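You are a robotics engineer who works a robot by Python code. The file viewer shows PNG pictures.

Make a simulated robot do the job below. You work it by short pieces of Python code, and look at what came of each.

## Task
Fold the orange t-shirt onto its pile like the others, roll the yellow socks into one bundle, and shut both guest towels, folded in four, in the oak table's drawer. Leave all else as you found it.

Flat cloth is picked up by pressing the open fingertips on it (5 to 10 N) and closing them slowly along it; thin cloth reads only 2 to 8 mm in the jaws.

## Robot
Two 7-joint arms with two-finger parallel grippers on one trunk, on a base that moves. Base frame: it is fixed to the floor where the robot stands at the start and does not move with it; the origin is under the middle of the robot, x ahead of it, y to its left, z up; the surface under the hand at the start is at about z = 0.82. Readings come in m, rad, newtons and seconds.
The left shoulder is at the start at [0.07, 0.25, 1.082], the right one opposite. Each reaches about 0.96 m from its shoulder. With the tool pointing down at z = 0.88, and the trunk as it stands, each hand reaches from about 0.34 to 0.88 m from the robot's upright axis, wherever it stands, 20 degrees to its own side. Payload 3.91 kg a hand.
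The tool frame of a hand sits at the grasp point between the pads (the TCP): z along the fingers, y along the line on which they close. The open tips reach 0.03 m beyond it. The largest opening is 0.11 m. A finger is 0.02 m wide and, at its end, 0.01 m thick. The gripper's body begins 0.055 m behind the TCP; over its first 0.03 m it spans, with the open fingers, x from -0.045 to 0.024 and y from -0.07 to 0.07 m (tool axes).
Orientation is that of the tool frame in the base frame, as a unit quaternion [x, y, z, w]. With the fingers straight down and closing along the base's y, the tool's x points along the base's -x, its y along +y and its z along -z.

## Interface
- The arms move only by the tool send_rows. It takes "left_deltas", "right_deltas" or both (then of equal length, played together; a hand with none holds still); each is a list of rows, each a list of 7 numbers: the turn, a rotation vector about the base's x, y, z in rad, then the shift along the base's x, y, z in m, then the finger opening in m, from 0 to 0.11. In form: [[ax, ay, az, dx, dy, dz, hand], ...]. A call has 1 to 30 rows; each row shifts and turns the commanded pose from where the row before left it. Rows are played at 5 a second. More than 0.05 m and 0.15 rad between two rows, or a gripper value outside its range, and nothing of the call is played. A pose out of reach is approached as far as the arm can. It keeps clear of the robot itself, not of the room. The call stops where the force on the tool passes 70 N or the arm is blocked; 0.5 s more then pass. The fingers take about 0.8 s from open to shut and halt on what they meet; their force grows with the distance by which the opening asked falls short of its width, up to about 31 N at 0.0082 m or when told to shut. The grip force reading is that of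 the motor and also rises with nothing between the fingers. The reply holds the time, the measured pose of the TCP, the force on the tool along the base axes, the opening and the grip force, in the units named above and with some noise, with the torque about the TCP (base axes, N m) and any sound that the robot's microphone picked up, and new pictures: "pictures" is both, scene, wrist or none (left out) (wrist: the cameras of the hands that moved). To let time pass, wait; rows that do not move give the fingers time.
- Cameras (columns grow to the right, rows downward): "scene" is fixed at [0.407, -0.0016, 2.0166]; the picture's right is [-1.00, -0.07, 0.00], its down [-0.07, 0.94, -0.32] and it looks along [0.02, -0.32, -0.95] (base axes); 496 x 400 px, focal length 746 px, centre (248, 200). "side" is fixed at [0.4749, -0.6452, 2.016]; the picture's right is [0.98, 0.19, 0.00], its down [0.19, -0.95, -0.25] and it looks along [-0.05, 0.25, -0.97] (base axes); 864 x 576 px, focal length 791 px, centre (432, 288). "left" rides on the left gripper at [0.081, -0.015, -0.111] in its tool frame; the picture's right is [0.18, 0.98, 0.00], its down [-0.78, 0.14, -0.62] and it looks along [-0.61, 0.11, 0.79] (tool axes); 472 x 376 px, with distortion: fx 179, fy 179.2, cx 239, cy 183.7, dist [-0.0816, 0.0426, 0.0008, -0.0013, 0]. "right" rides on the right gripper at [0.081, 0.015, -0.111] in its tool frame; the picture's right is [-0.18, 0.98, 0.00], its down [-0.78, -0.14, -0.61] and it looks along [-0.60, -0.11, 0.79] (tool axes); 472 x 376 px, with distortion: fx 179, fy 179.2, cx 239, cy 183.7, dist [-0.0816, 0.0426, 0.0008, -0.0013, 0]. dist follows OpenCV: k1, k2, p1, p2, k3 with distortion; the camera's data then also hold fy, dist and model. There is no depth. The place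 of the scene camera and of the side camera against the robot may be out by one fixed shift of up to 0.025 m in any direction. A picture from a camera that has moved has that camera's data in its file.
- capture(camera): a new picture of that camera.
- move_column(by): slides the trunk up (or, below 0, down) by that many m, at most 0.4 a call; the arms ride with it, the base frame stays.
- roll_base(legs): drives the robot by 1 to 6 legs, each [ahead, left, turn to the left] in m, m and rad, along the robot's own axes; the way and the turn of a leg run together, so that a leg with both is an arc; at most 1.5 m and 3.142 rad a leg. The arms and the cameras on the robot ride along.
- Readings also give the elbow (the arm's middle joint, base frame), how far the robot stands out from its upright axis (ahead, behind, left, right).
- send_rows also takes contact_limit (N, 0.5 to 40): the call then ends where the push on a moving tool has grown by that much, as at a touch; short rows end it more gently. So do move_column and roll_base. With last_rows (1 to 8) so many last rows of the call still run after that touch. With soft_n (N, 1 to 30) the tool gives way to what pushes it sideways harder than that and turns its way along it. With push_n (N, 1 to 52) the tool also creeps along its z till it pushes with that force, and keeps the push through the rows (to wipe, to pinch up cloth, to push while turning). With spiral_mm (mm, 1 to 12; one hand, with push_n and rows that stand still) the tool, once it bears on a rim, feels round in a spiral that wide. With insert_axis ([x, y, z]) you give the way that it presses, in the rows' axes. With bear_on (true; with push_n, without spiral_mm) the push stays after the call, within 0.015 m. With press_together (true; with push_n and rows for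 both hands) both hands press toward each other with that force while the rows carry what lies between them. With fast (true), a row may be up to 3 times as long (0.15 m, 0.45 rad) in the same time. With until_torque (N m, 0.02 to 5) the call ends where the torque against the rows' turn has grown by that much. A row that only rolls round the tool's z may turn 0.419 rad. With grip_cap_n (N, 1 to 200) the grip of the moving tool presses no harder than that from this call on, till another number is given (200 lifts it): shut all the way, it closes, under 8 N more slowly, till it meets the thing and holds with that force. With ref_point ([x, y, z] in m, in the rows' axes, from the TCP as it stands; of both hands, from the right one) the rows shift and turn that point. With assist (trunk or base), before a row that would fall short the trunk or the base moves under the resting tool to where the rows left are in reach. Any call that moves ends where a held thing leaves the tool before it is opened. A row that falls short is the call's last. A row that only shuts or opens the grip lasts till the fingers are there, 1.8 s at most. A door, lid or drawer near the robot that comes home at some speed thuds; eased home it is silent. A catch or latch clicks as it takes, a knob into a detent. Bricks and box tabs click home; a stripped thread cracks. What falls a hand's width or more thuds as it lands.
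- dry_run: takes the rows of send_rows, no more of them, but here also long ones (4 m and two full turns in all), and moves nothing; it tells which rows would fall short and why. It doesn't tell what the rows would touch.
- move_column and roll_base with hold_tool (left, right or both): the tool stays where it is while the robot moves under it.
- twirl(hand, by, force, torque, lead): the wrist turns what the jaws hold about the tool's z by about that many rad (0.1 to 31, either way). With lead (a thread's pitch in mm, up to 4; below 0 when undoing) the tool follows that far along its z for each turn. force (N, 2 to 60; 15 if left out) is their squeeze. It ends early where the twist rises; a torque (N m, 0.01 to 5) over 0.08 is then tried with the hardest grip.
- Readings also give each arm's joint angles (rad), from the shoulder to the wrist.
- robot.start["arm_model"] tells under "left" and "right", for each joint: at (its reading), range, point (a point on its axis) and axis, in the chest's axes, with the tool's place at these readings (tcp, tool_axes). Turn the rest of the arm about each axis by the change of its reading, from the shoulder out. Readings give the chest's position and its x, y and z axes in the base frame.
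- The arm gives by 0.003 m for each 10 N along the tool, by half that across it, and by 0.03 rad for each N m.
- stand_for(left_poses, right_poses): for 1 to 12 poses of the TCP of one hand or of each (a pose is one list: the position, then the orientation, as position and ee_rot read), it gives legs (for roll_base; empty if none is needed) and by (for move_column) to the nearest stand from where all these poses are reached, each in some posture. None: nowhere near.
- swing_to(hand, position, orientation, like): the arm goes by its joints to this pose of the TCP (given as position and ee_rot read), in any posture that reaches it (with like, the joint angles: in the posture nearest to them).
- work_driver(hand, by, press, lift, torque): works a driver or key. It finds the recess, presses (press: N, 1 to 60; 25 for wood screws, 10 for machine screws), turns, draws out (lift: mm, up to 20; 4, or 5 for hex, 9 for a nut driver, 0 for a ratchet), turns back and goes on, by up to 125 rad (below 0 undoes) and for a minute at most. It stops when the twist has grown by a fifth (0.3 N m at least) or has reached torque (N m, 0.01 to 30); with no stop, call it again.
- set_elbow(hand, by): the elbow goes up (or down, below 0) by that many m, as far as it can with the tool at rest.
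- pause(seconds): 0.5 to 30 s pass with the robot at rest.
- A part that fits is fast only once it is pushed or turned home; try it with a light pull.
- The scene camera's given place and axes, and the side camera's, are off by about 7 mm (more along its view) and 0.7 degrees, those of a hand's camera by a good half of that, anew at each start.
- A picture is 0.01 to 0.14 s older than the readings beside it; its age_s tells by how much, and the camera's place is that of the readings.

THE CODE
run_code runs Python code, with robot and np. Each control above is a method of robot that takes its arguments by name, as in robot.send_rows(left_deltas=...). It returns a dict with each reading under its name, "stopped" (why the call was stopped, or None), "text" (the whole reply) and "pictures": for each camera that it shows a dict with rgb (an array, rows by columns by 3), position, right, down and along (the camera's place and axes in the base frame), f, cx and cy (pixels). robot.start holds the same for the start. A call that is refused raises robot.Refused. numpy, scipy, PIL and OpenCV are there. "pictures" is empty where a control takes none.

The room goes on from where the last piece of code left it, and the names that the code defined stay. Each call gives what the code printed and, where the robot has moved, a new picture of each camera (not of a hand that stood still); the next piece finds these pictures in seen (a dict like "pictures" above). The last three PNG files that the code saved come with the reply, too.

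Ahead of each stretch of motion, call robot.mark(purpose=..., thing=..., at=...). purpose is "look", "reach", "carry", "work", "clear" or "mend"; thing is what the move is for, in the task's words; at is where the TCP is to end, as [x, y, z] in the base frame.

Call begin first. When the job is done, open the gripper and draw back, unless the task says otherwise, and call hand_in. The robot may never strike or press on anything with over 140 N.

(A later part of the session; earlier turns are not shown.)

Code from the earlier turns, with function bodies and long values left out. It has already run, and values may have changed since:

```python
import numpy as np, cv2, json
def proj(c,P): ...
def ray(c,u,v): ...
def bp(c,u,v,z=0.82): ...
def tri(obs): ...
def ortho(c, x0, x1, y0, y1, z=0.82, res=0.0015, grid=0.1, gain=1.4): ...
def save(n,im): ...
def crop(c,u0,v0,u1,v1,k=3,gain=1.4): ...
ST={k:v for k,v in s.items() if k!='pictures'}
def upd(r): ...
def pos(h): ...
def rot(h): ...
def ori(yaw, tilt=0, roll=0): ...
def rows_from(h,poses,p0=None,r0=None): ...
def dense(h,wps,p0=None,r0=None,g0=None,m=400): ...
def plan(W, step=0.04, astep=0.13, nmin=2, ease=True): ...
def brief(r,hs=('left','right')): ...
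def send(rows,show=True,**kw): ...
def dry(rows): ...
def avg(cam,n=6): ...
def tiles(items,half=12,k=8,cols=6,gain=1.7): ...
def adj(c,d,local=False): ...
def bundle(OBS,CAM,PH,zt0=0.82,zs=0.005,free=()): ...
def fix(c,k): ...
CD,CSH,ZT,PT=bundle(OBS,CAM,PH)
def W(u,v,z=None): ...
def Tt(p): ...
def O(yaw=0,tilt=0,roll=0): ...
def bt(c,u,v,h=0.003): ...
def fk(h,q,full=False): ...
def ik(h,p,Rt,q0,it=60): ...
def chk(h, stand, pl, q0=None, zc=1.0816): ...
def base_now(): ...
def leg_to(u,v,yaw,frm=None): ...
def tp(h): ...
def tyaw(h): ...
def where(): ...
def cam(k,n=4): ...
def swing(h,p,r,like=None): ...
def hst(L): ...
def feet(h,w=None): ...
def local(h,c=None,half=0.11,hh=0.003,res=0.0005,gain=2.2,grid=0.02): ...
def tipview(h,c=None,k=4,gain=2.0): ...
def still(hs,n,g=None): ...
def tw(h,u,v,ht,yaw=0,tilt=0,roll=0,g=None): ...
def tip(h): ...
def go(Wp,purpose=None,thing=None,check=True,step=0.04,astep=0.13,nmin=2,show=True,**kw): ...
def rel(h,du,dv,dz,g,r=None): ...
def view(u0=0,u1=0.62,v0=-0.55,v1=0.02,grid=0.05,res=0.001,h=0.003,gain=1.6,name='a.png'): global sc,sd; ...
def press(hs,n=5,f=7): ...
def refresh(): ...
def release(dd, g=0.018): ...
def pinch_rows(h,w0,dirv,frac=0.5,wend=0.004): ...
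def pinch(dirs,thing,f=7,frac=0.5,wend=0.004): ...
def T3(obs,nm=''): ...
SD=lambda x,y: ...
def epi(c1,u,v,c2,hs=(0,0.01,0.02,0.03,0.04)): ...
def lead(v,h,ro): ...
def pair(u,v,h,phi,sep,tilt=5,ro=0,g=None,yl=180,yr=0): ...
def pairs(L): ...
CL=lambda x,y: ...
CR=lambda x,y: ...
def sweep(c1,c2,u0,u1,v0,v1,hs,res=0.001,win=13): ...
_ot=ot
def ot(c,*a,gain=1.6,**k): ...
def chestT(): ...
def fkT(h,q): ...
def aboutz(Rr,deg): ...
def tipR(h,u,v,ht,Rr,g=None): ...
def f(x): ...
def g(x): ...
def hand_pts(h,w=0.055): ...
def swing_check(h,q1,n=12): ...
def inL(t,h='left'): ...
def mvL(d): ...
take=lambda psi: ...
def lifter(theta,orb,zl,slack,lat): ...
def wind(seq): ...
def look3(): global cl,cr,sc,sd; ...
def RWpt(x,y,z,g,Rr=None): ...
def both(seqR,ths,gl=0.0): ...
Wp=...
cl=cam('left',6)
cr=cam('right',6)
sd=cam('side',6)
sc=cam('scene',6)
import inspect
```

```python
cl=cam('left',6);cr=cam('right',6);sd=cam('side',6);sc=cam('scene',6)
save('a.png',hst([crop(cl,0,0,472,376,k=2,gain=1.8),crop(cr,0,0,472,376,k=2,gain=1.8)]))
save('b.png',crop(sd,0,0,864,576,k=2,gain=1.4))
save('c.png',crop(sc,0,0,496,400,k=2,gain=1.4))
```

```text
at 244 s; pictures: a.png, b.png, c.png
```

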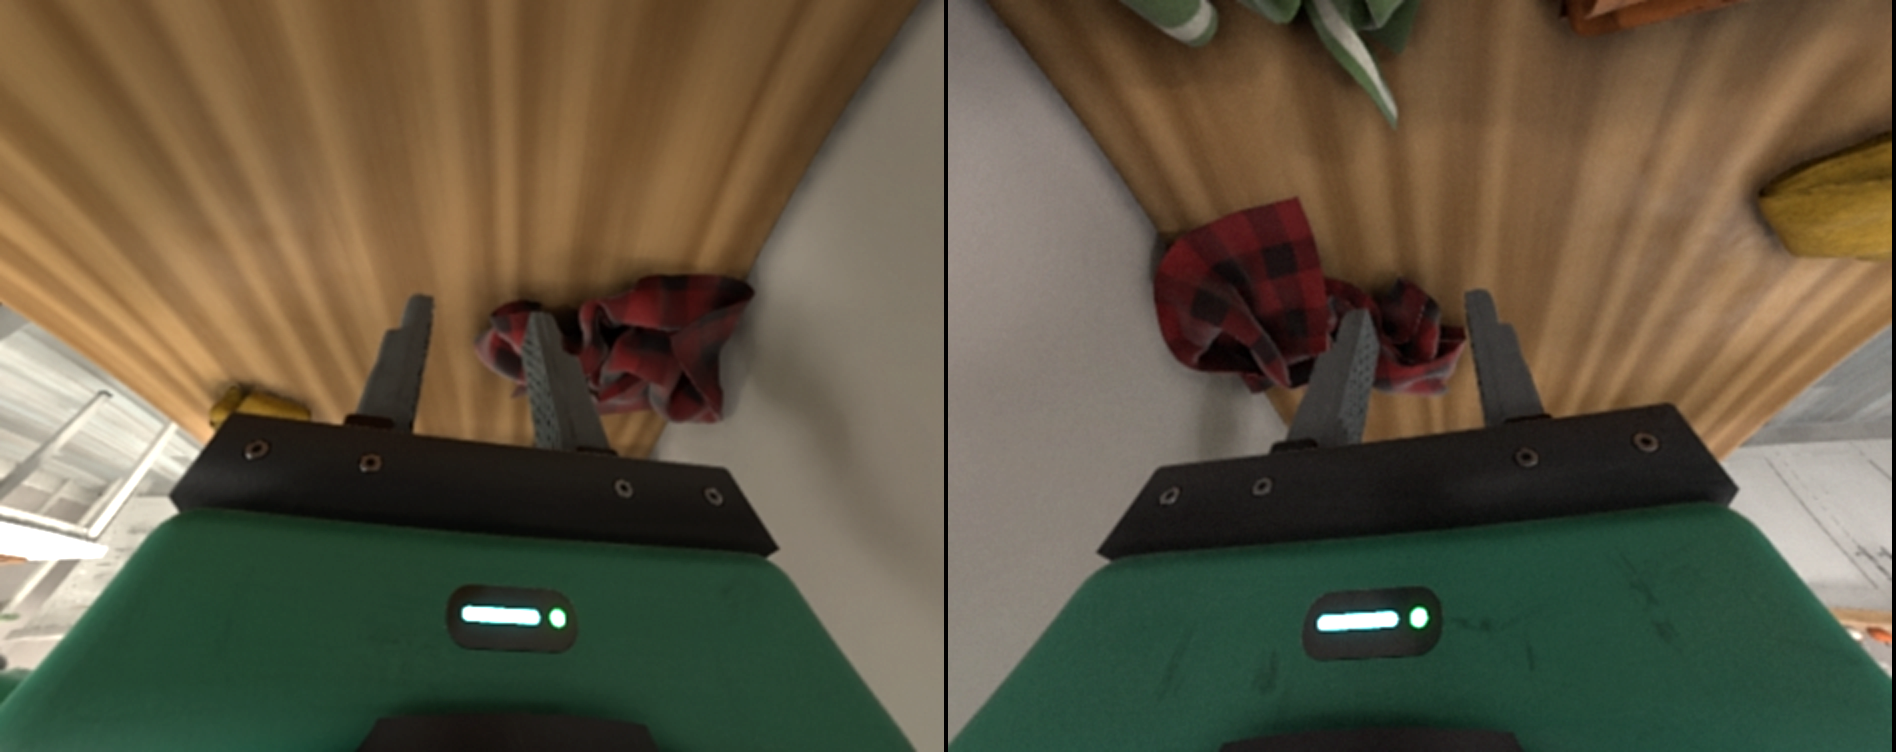

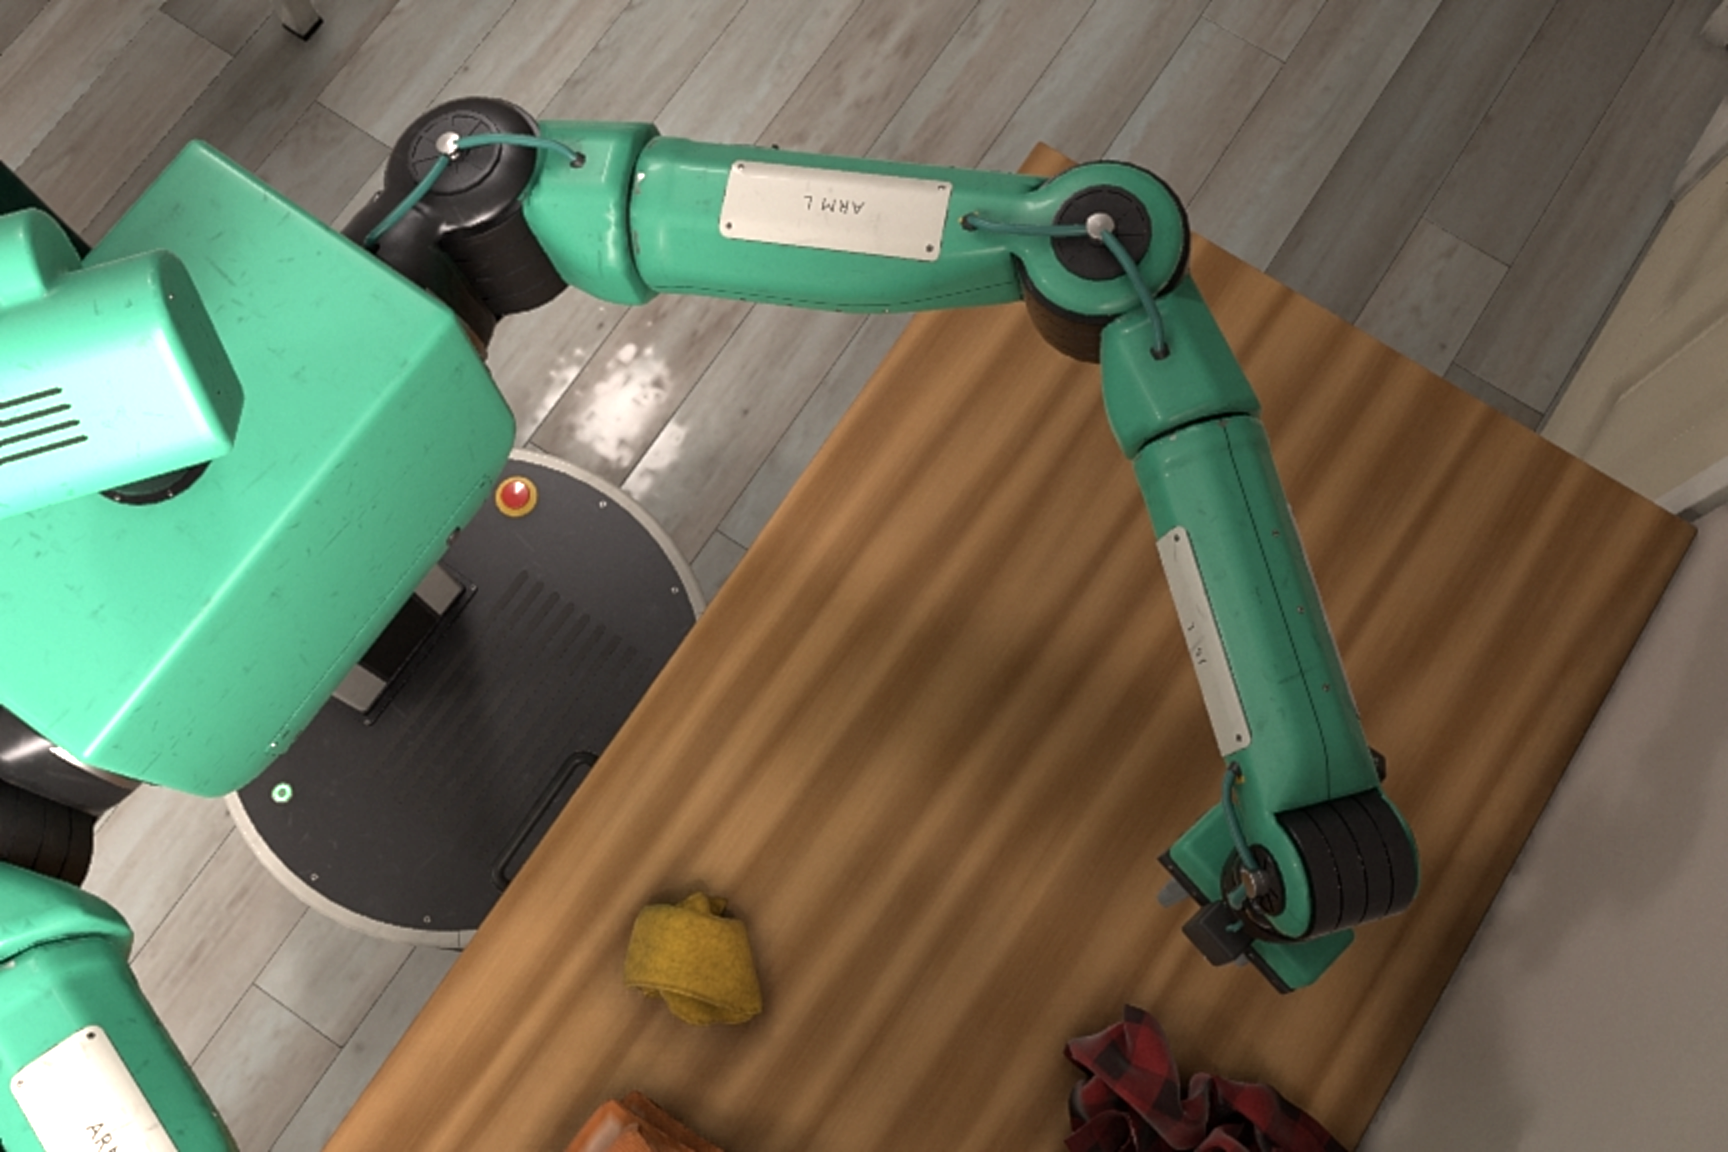

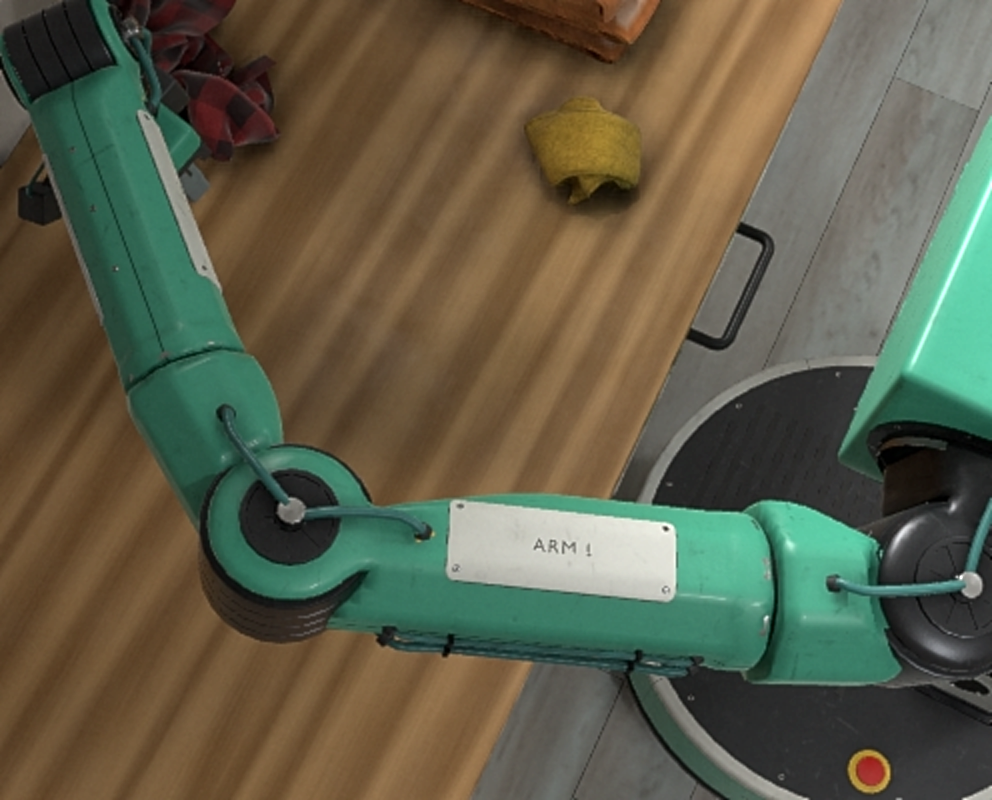

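```python
cl=cam('left',12);cr=cam('right',12);sd=cam('side',10);sc=cam('scene',10)
def gam(im,g=0.6,gain=1.3): return np.clip(255*(im/255.*gain)**g,0,255).astype(np.uint8)
save('a.png',gam(crop(cl,225,120,395,225,k=9,gain=1.0)))
save('b.png',gam(crop(cr,90,85,275,210,k=9,gain=1.0)))
save('c.png',hst([gam(crop(sd,520,490,690,576,k=6,gain=1.0)),gam(crop(sc,60,0,160,95,k=6,gain=1.0))]))
```

```text
at 244 s; pictures: a.png, b.png, c.png
```

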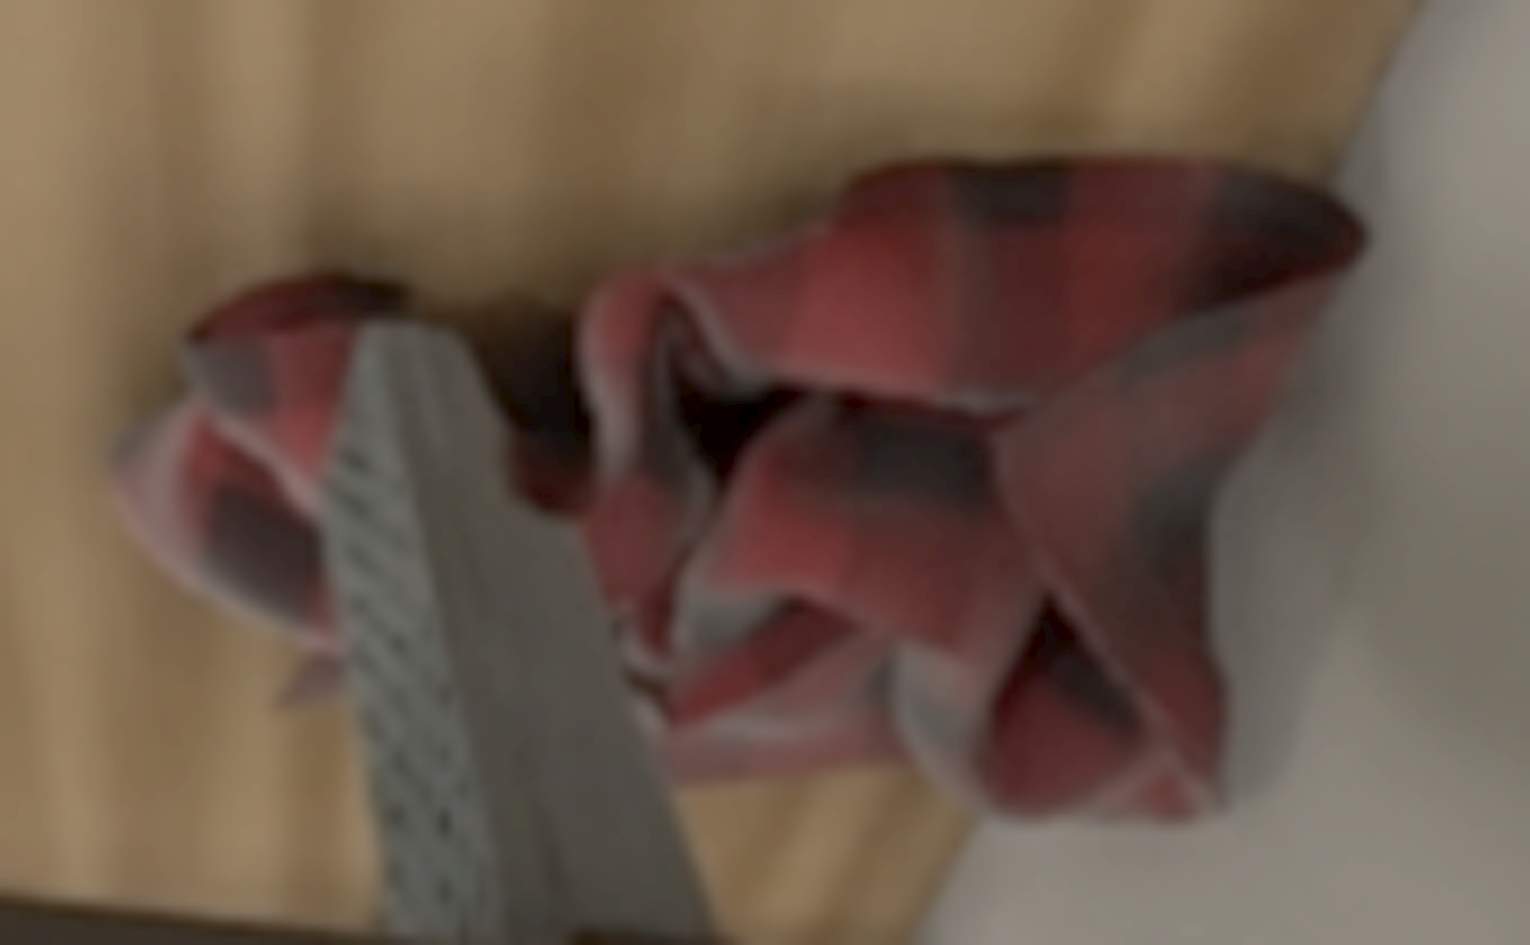

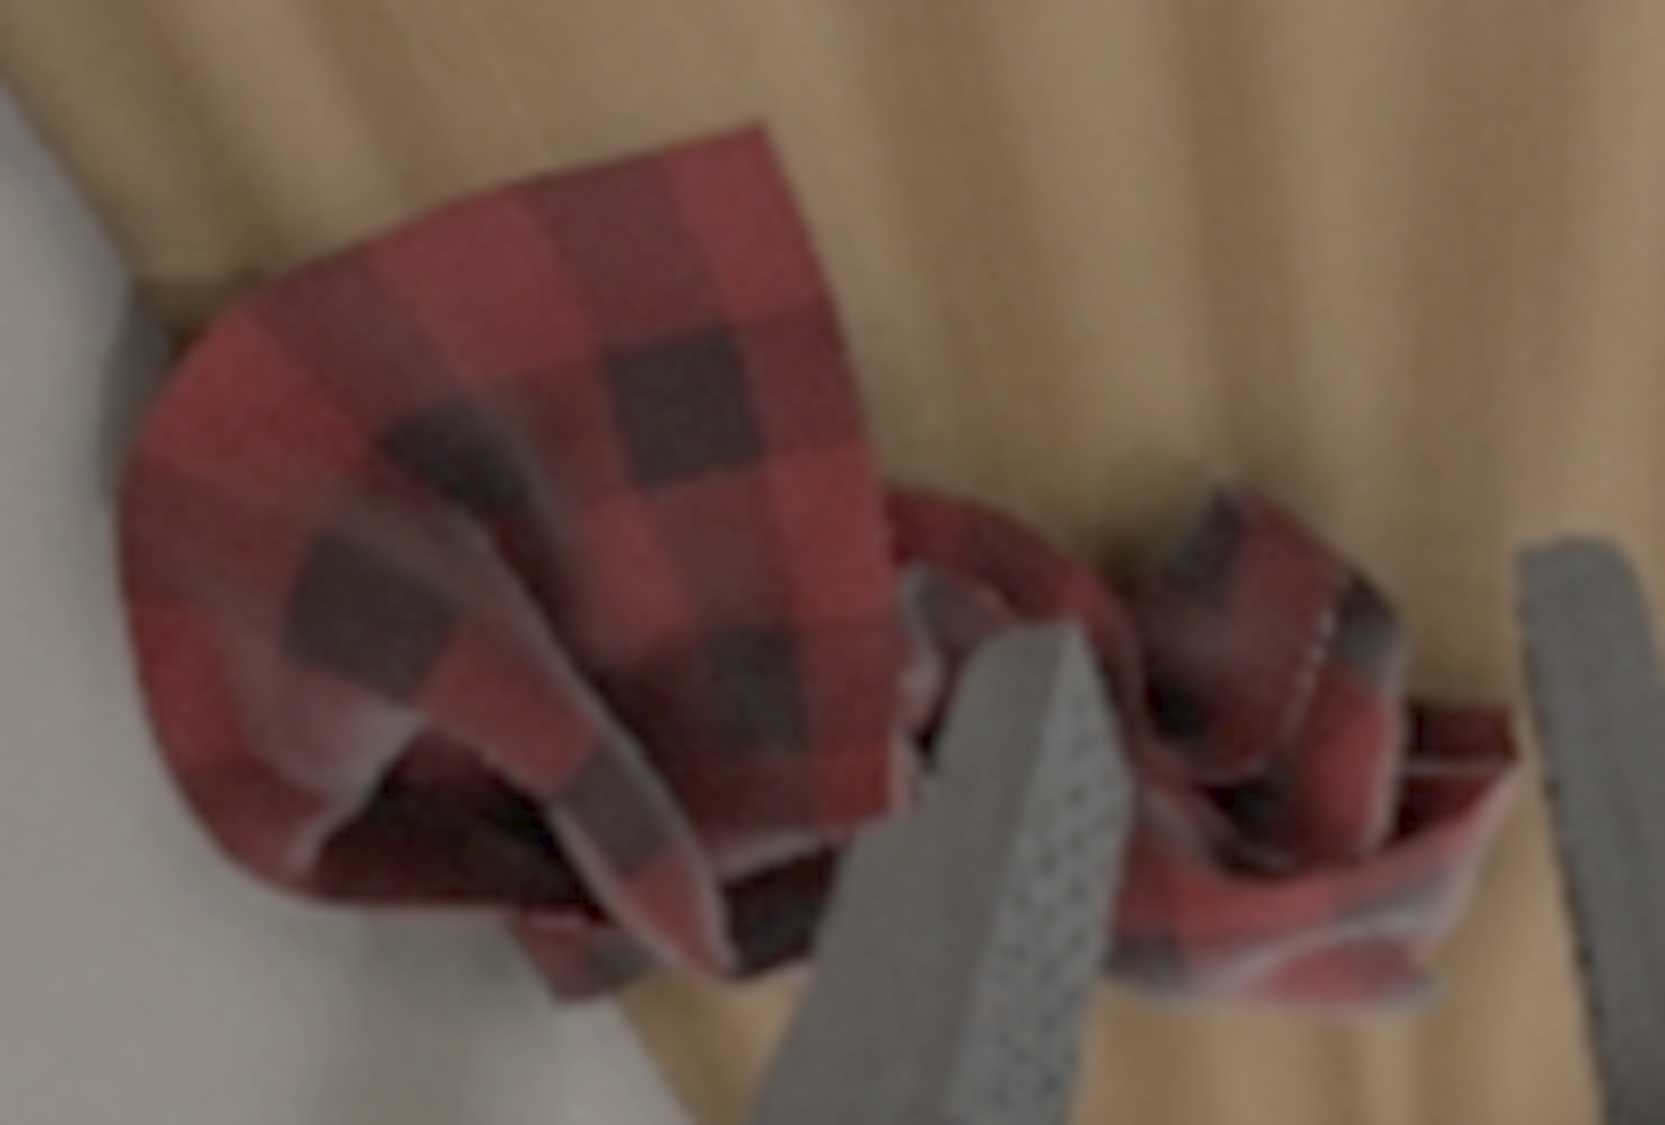

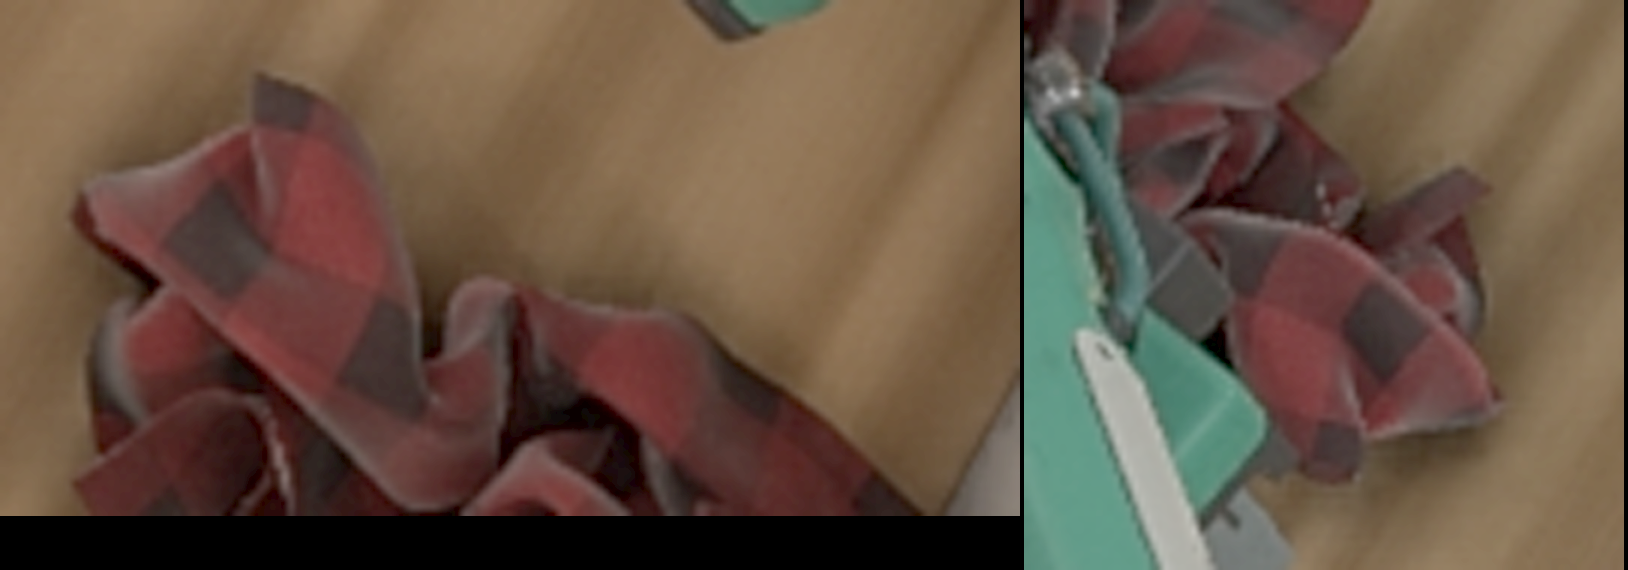

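```python
a=T3([(sd,532.5,570.7),(sc,137.7,30.8)],'C3 sd-sc')
a=T3([(sd,532.5,570.7),(cl,256.1,198.3)],'C3 sd-cl')
a=T3([(sd,532.5,570.7),(cl,256.1,198.3),(sc,137.7,30.8)],'C3 3')
a=T3([(sd,532.5,570.7),(cr,227.8,140)],'C3 sd-cr')
a=T3([(sd,532.5,570.7),(cr,225,139.5),(cl,256.1,198.3),(sc,137.7,30.8)],'C3 4')
for hh in (0.003,0.01,0.02,0.03): print(hh,bt(cr,175,98.6,hh).round(3))
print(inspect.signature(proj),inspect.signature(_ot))
for hh in (0.02,0.04,0.06):
    p=bp(sd,532.5,570.7,ZT+hh);print(hh,Tt(p).round(3),[np.round(proj(c,p),1) for c in (cl,cr,sc)])
save('a.png',gam(hst([ot(cr,0.36,0.64,-0.82,-0.54,h=hh,res=0.0004,grid=0.02,gain=1.0) for hh in (0.005,0.04)])))
```

```text
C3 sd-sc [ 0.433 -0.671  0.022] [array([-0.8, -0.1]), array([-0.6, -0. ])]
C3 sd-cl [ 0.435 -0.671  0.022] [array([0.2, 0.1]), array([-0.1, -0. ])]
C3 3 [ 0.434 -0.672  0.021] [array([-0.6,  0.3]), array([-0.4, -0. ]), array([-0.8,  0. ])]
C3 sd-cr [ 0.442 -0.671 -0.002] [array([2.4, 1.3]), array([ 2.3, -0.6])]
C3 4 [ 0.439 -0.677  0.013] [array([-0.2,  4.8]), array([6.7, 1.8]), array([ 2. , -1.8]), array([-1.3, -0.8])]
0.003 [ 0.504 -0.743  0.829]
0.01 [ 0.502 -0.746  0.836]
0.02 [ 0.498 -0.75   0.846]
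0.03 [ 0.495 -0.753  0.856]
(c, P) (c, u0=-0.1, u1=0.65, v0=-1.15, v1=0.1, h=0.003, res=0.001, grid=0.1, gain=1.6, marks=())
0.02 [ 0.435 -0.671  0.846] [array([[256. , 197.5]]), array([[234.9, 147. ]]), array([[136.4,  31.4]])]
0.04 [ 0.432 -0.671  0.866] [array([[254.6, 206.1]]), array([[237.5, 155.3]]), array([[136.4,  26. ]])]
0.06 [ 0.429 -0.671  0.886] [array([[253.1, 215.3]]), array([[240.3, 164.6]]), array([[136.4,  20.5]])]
at 244 s; pictures: a.png
```

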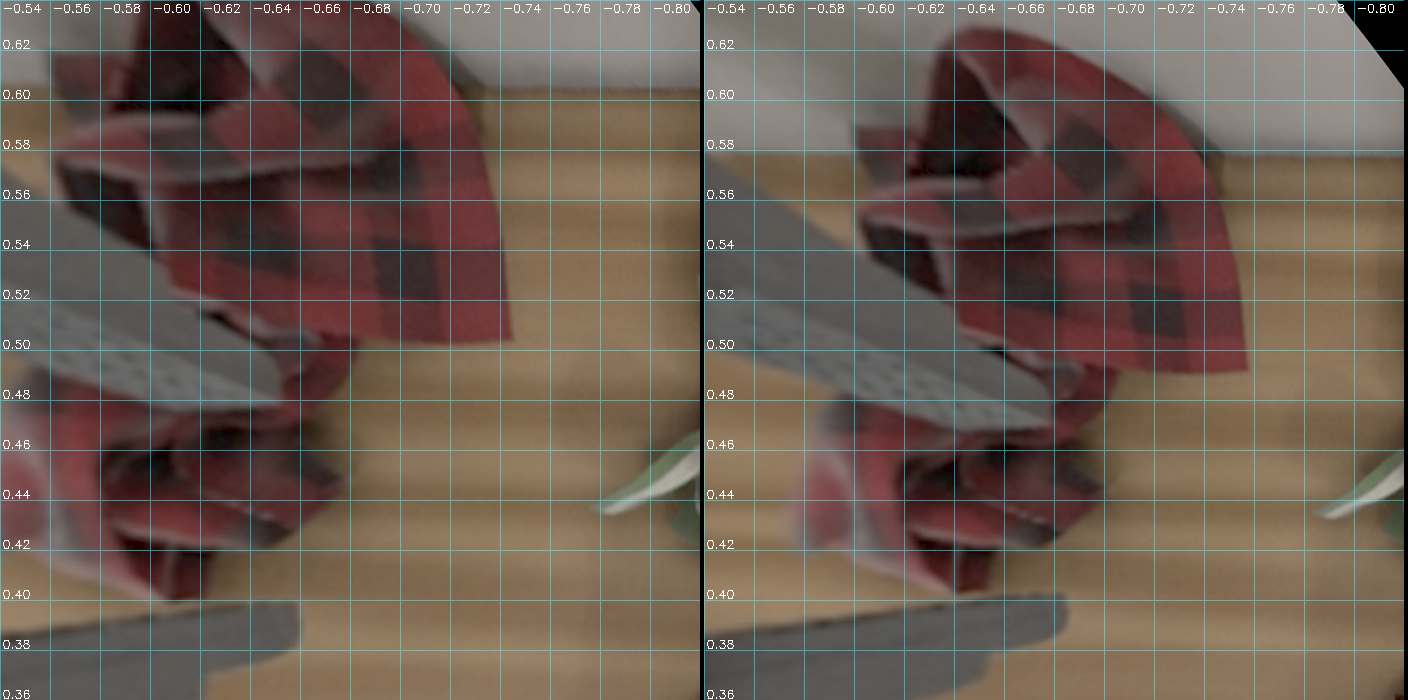

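```python
chk('right',(-0.308,-0.633,-1.7),[(0.523,-0.724,0.86,130,-4,0)])
go({'right':[tw('right',0.50,-0.73,0.075,120,0,0,0.036),tw('right',0.523,-0.724,0.022,130,-4,0,0.036)]},'reach','red guest towel')
cr=cam('right',8)
save('a.png',hst([gam(local('right',cr,half=0.08,res=0.0003,gain=1.0)),gam(tipview('right',cr,gain=1.0))]))
save('b.png',gam(crop(cr,0,0,472,376,k=2,gain=1.0)))
```

```text
r [  0.523  -0.724   0.86  130.     -4.      0.   ] err 0.016 [ 1.52 -0.22 -1.59  0.05  1.52 -1.49 -2.02] elbow [ 0.14 -0.79  1.07]
t 246.2 stopped: None
  right p [ 0.7124 -0.7805  0.8776] F [-0.1, 0.4, -0.3] w 0.0365 g 0.0 q [1.574, -0.202, -1.904, 0.112, 1.843, -1.504, -1.993]
  > right joints allow a turn about the tool's z of: [4.887, -1.047]
at 246 s; pictures: scene, right, side, a.png, b.png
```

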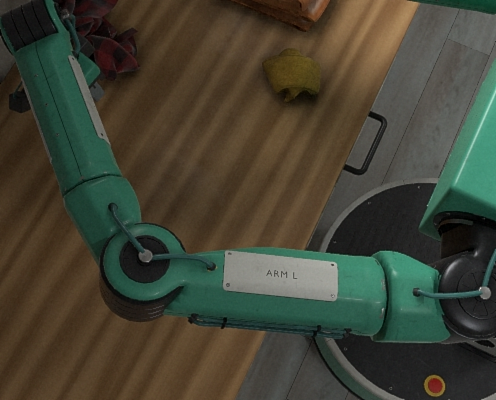

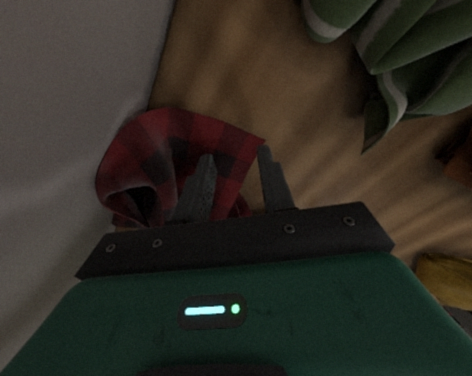

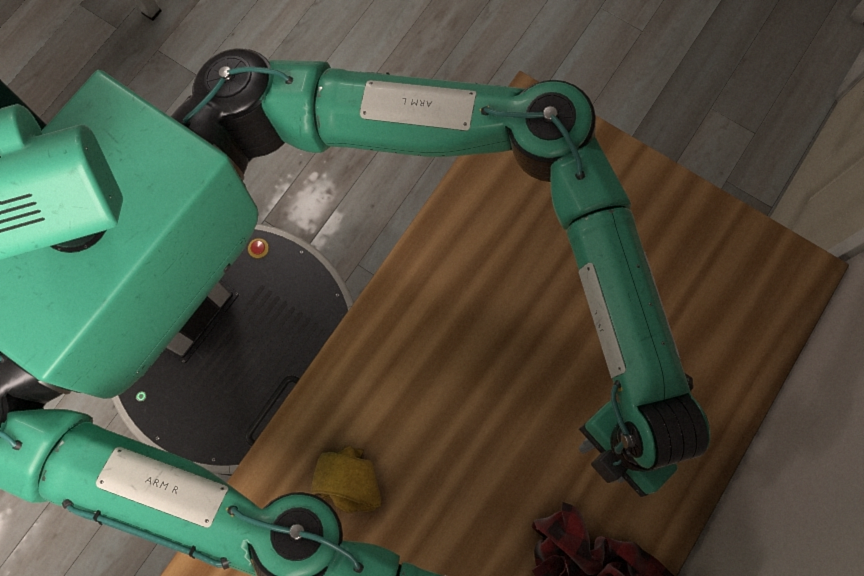

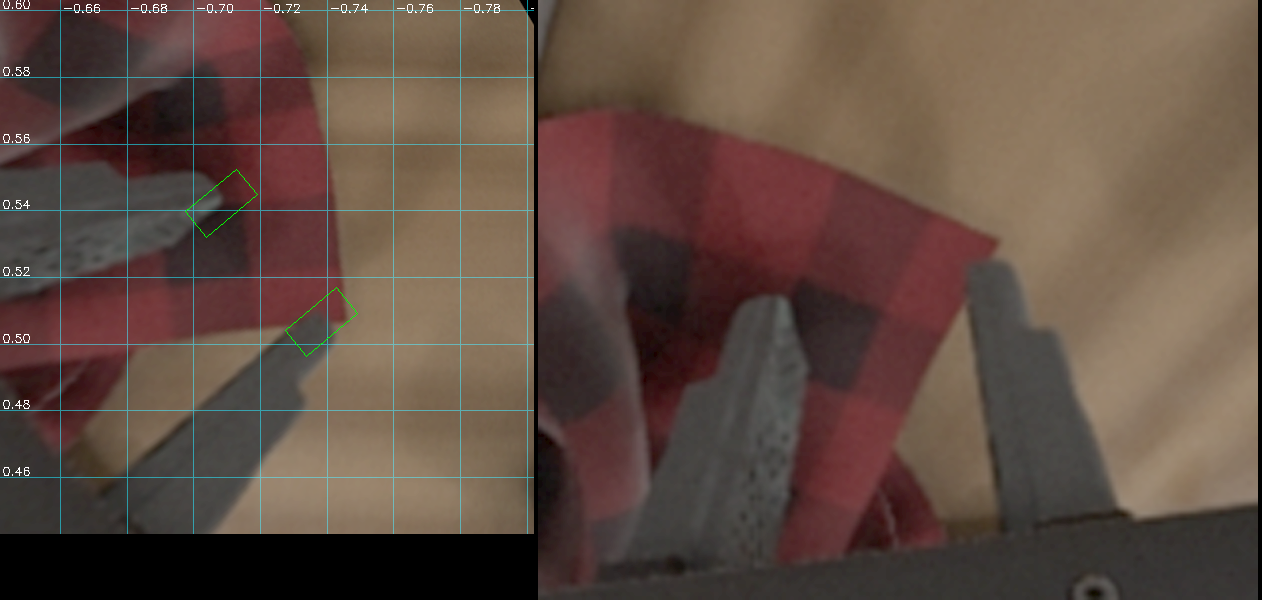

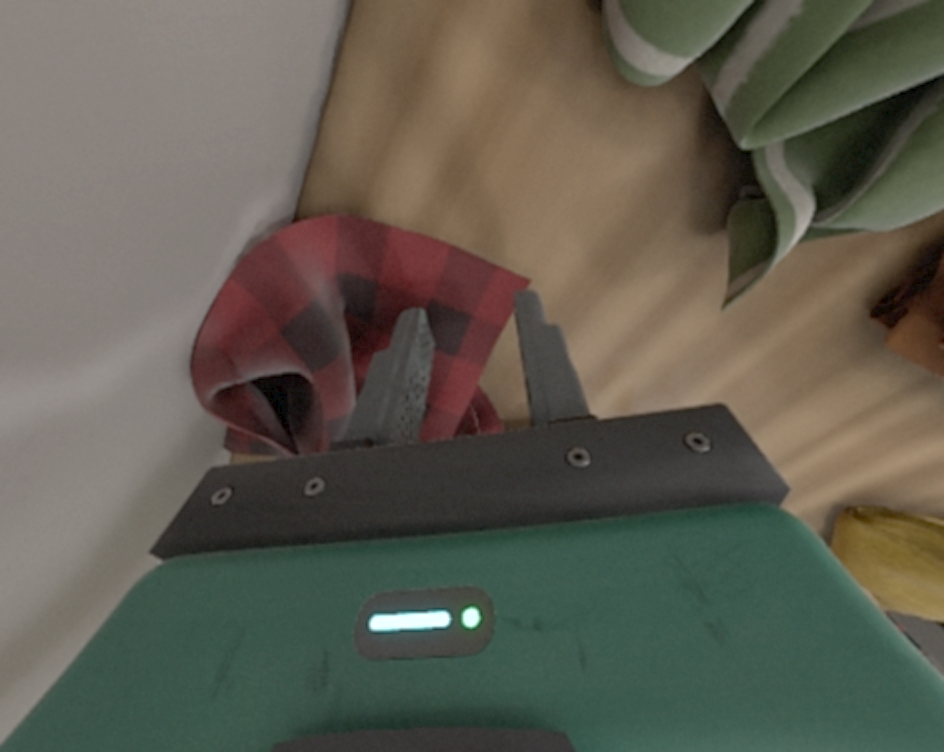

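```python
rows=plan({'right':[tw('right',0.527,-0.7275,-0.003,130,-4,0,0.036)]});dry(rows)
go({'right':[tw('right',0.527,-0.7275,0.008,130,-4,0,0.036)]},'reach','red guest towel')
d=np.array([np.cos(np.radians(40)),np.sin(np.radians(40))])
pinch({'right':d},'red guest towel',frac=0.0)
cr=cam('right',6);save('a.png',gam(tipview('right',cr,gain=1.0)));where()
```

```text
2 rows: every row is in reach
t 247.0 stopped: None
  right p [ 0.7116 -0.7844  0.8642] F [-0.1, 0.2, -0.2] w 0.0365 g 0.0 q [1.555, -0.195, -1.904, 0.117, 1.838, -1.485, -1.993]
  > right joints allow a turn about the tool's z of: [0.0, 0.0]
press [('right', array([ 0.5251, -0.7287,  0.002 ]), [0.4, 1.4, 7.0])] None
pinch None [('right', array([ 0.5246, -0.729 ,  0.0021]), 0.0015, 2.2, [-1.5, 0.0, 6.8])]
base [-0.308 -0.633 -1.655] chest z 1.0836
  left uvz [ 0.421  -0.4968  0.9635] yaw -105 zaxis [-0.05 -0.17 -0.98] w 0.0403 elbow [ 0.14 -0.23  1.15]
  right uvz [ 0.5232 -0.7273  0.858 ] yaw 130 zaxis [ 0.05 -0.06 -1.  ] w 0.0015 elbow [ 0.15 -0.8   1.07]
at 255 s; pictures: scene, right, side, a.png
```

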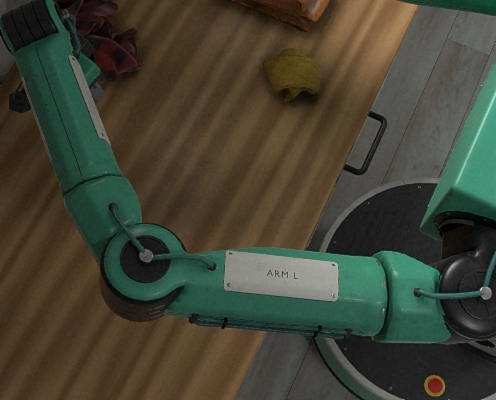

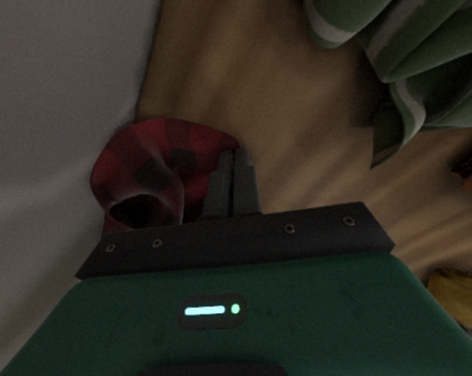

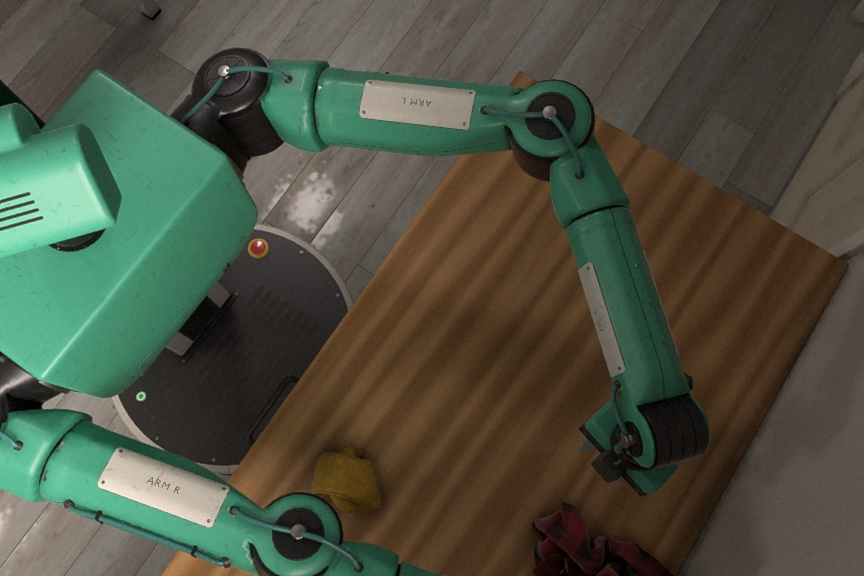

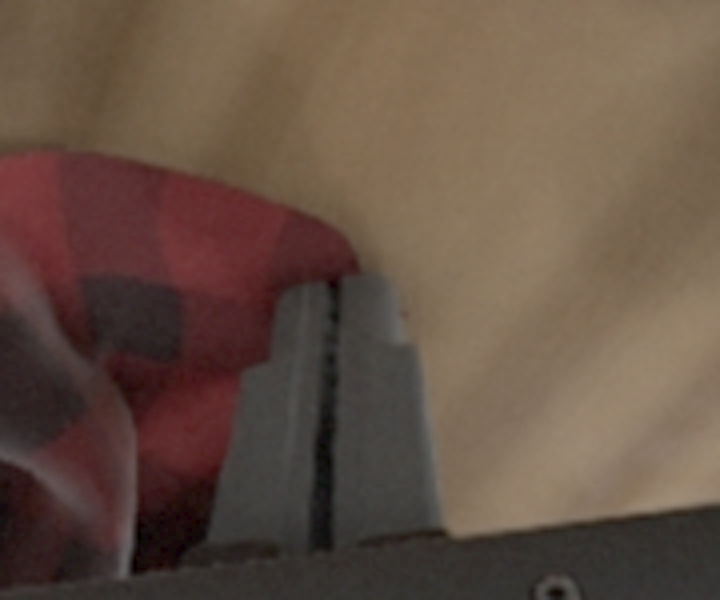

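```python
go({'right':[tw('right',0.515,-0.725,0.045,130,-2,0,0.0)]},'carry','red guest towel',step=0.025)
cr=cam('right',6);save('a.png',gam(tipview('right',cr,gain=1.0)))
```

```text
t 255.8 stopped: None
  right p [ 0.7027 -0.7791  0.8974] F [0.0, 0.3, -0.6] w 0.0008 g 0.1 q [1.634, -0.07, -1.848, 0.382, 1.824, -1.508, -1.868]
  > right joints allow a turn about the tool's z of: [4.887, -1.047]
at 256 s; pictures: scene, right, side, a.png
```

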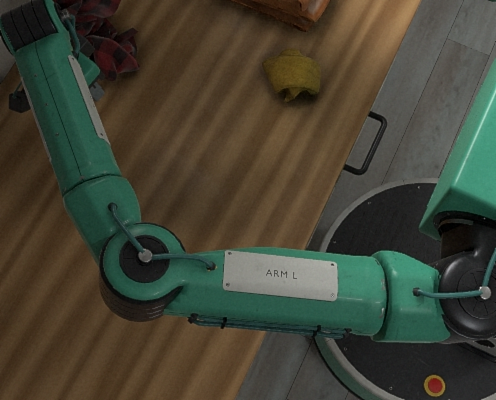

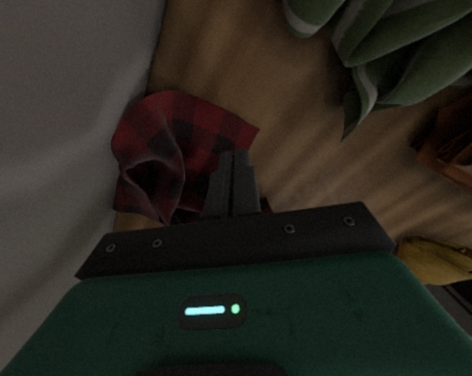

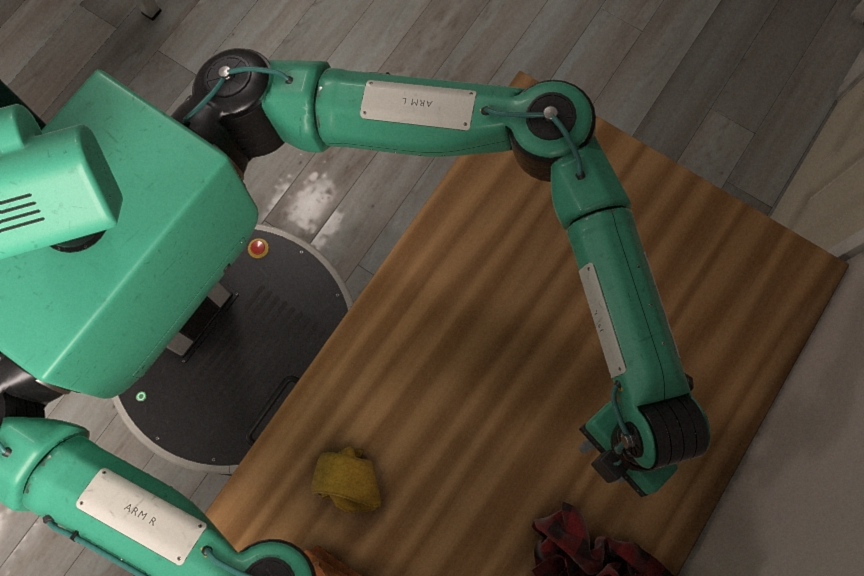

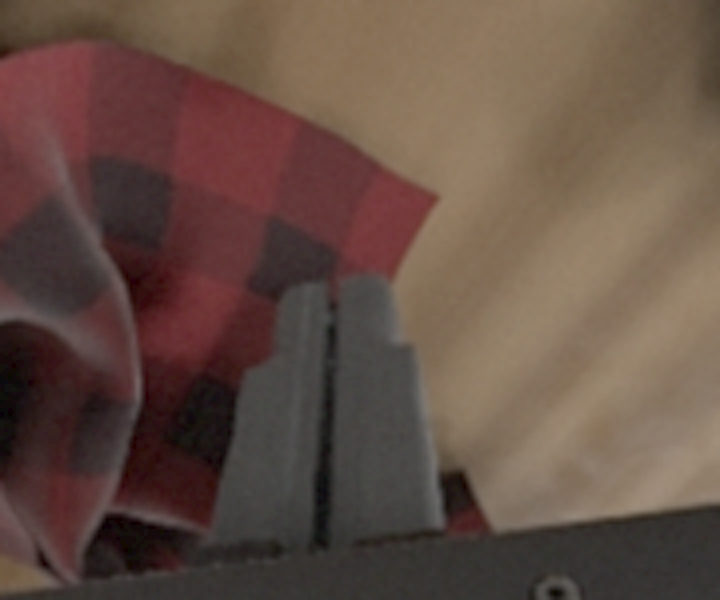

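```python
cr2=cam('right',10)
save('a.png',hst([gam(local('right',cr2,half=0.08,res=0.0003,gain=1.0))]))
print(ST['text'] if 'text' in ST else ST.keys())
```

```text
time_s: 0.0
left_position: [0.5795, -0.0286, 0.9718]
left_ee_rot: [-0.004, 1.0, -0.001, 0.001]
left_contact_force: [0.0, 0.0, 0.0]
left_moment: [0.0, 0.0, 0.0]
left_width: 0.1098
left_grasp_force: 0.0
left_joint angles: [1.67, 0.236, -1.491, 1.538, -1.48, 1.672, -1.824]
left_elbow: [0.461, 0.324, 1.1231]
right_position: [0.411, -0.5599, 0.9777]
right_ee_rot: [-0.001, 1.0, 0.002, 0.004]
right_contact_force: [0.0, 0.0, 0.0]
right_moment: [0.0, 0.0, 0.0]
right_width: 0.1098
right_grasp_force: 0.0
right_joint angles: [0.276, 1.984, -0.358, 1.955, 1.922, -1.363, 0.216]
right_elbow: [0.0461, -0.619, 1.236]
trunk travel left (down, up): [-0.517, 0.423]
robot x, y, heading: [0.0018, 0.0023, -0.001]
stands out: [0.62, 0.29, 0.39, 0.7]
chest position: [0.0032, -0.002, 1.0816]
chest axes: [[1.0, 0.0, -0.0032], [0.0, 1.0, 0.0019], [0.0032, -0.0019, 1.0]]
at 256 s; pictures: a.png
```

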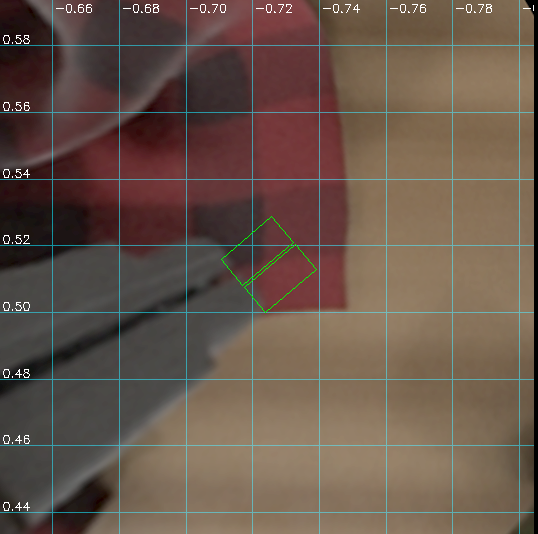

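```python
robot.mark(purpose='mend',thing='red guest towel',at=W(0.533,-0.735,0.86).tolist())
r=upd(robot.roll_base(legs=[[0.004,0,0.14]],hold_tool='both'));print(r['stopped']);where()
go({'right':[tw('right',0.534,-0.734,0.016,92,1,0,0.042)]},'mend','red guest towel')
cr=cam('right',8)
save('a.png',hst([gam(local('right',cr,half=0.08,res=0.0003,gain=1.0)),gam(tipview('right',cr,gain=1.0))]))
```

```text
None
base [-0.297 -0.629  6.366] chest z 1.0837
  left uvz [ 0.4208 -0.4961  0.9624] yaw -105 zaxis [-0.05 -0.17 -0.98] w 0.0403 elbow [ 0.12 -0.26  1.15]
  right uvz [ 0.5118 -0.7232  0.8971] yaw 130 zaxis [ 0.02 -0.03 -1.  ] w 0.0008 elbow [ 0.19 -0.92  1.13]
t 260.2 stopped: None
  right p [ 0.719  -0.7946  0.8716] F [-0.2, 0.5, -0.3] w 0.0418 g 0.1 q [1.646, 0.209, -1.911, 0.623, 1.89, -1.433, -1.115]
  > right joints allow a turn about the tool's z of: [4.189, -1.745]
at 260 s; pictures: scene, right, side, a.png
```

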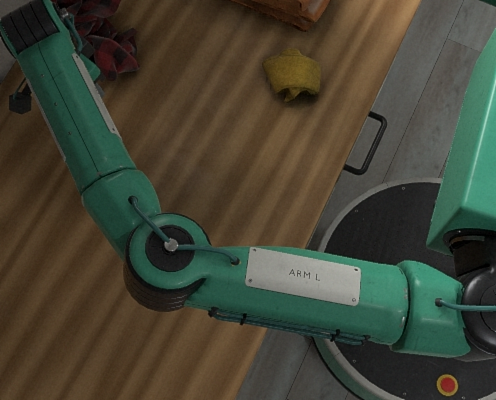

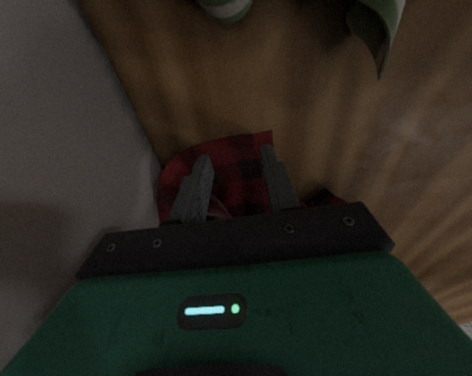

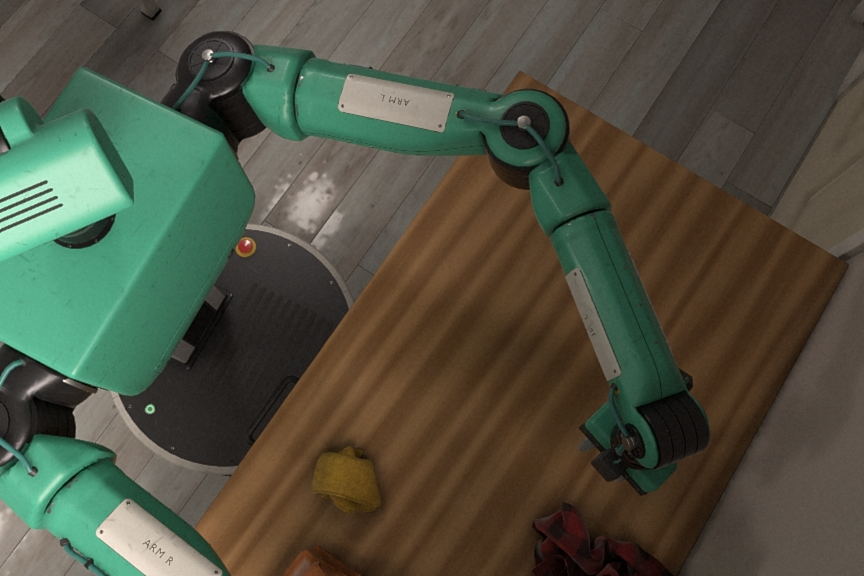

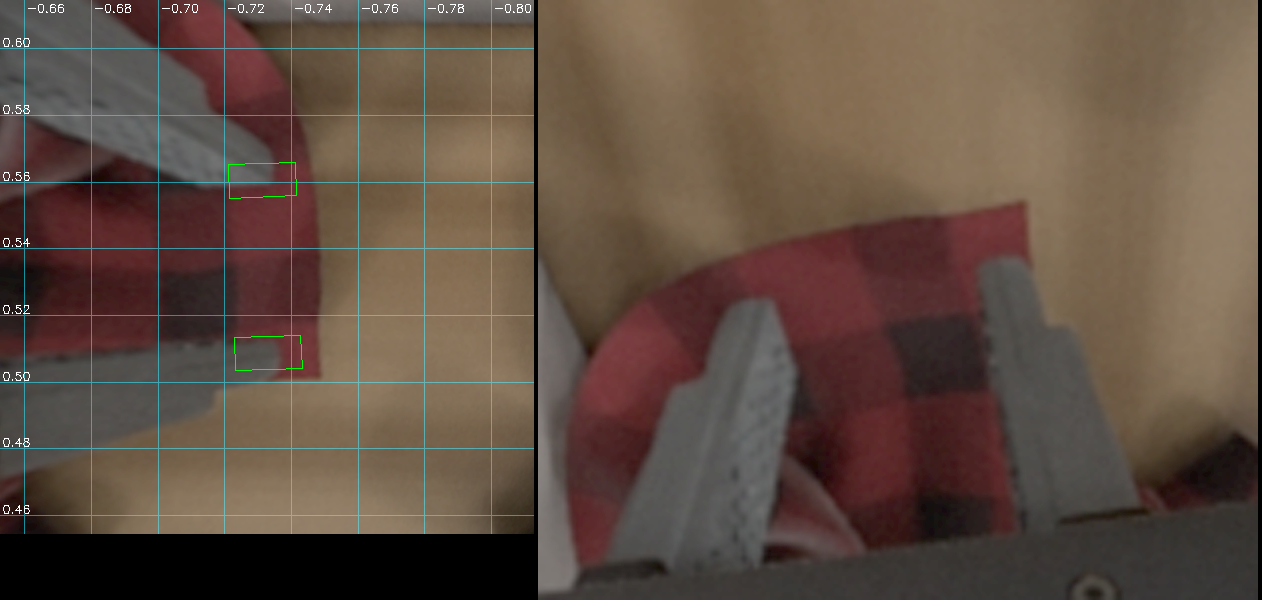

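```python
go({'right':[tw('right',0.533,-0.735,0.008,92,1,0,0.042)]},'mend','red guest towel',show=False)
pinch({'right':[1,0]},'red guest towel',frac=0.4)
cr=cam('right',6);save('a.png',gam(tipview('right',cr,gain=1.0)))
```

```text
press [('right', array([ 0.5328, -0.7356,  0.0019]), [-1.0, -0.1, 7.9])] None
pinch None [('right', array([ 0.5482, -0.7348,  0.0021]), 0.0053, 4.5, [-2.5, 0.8, 7.7])]
at 264 s; pictures: scene, right, side, a.png
```

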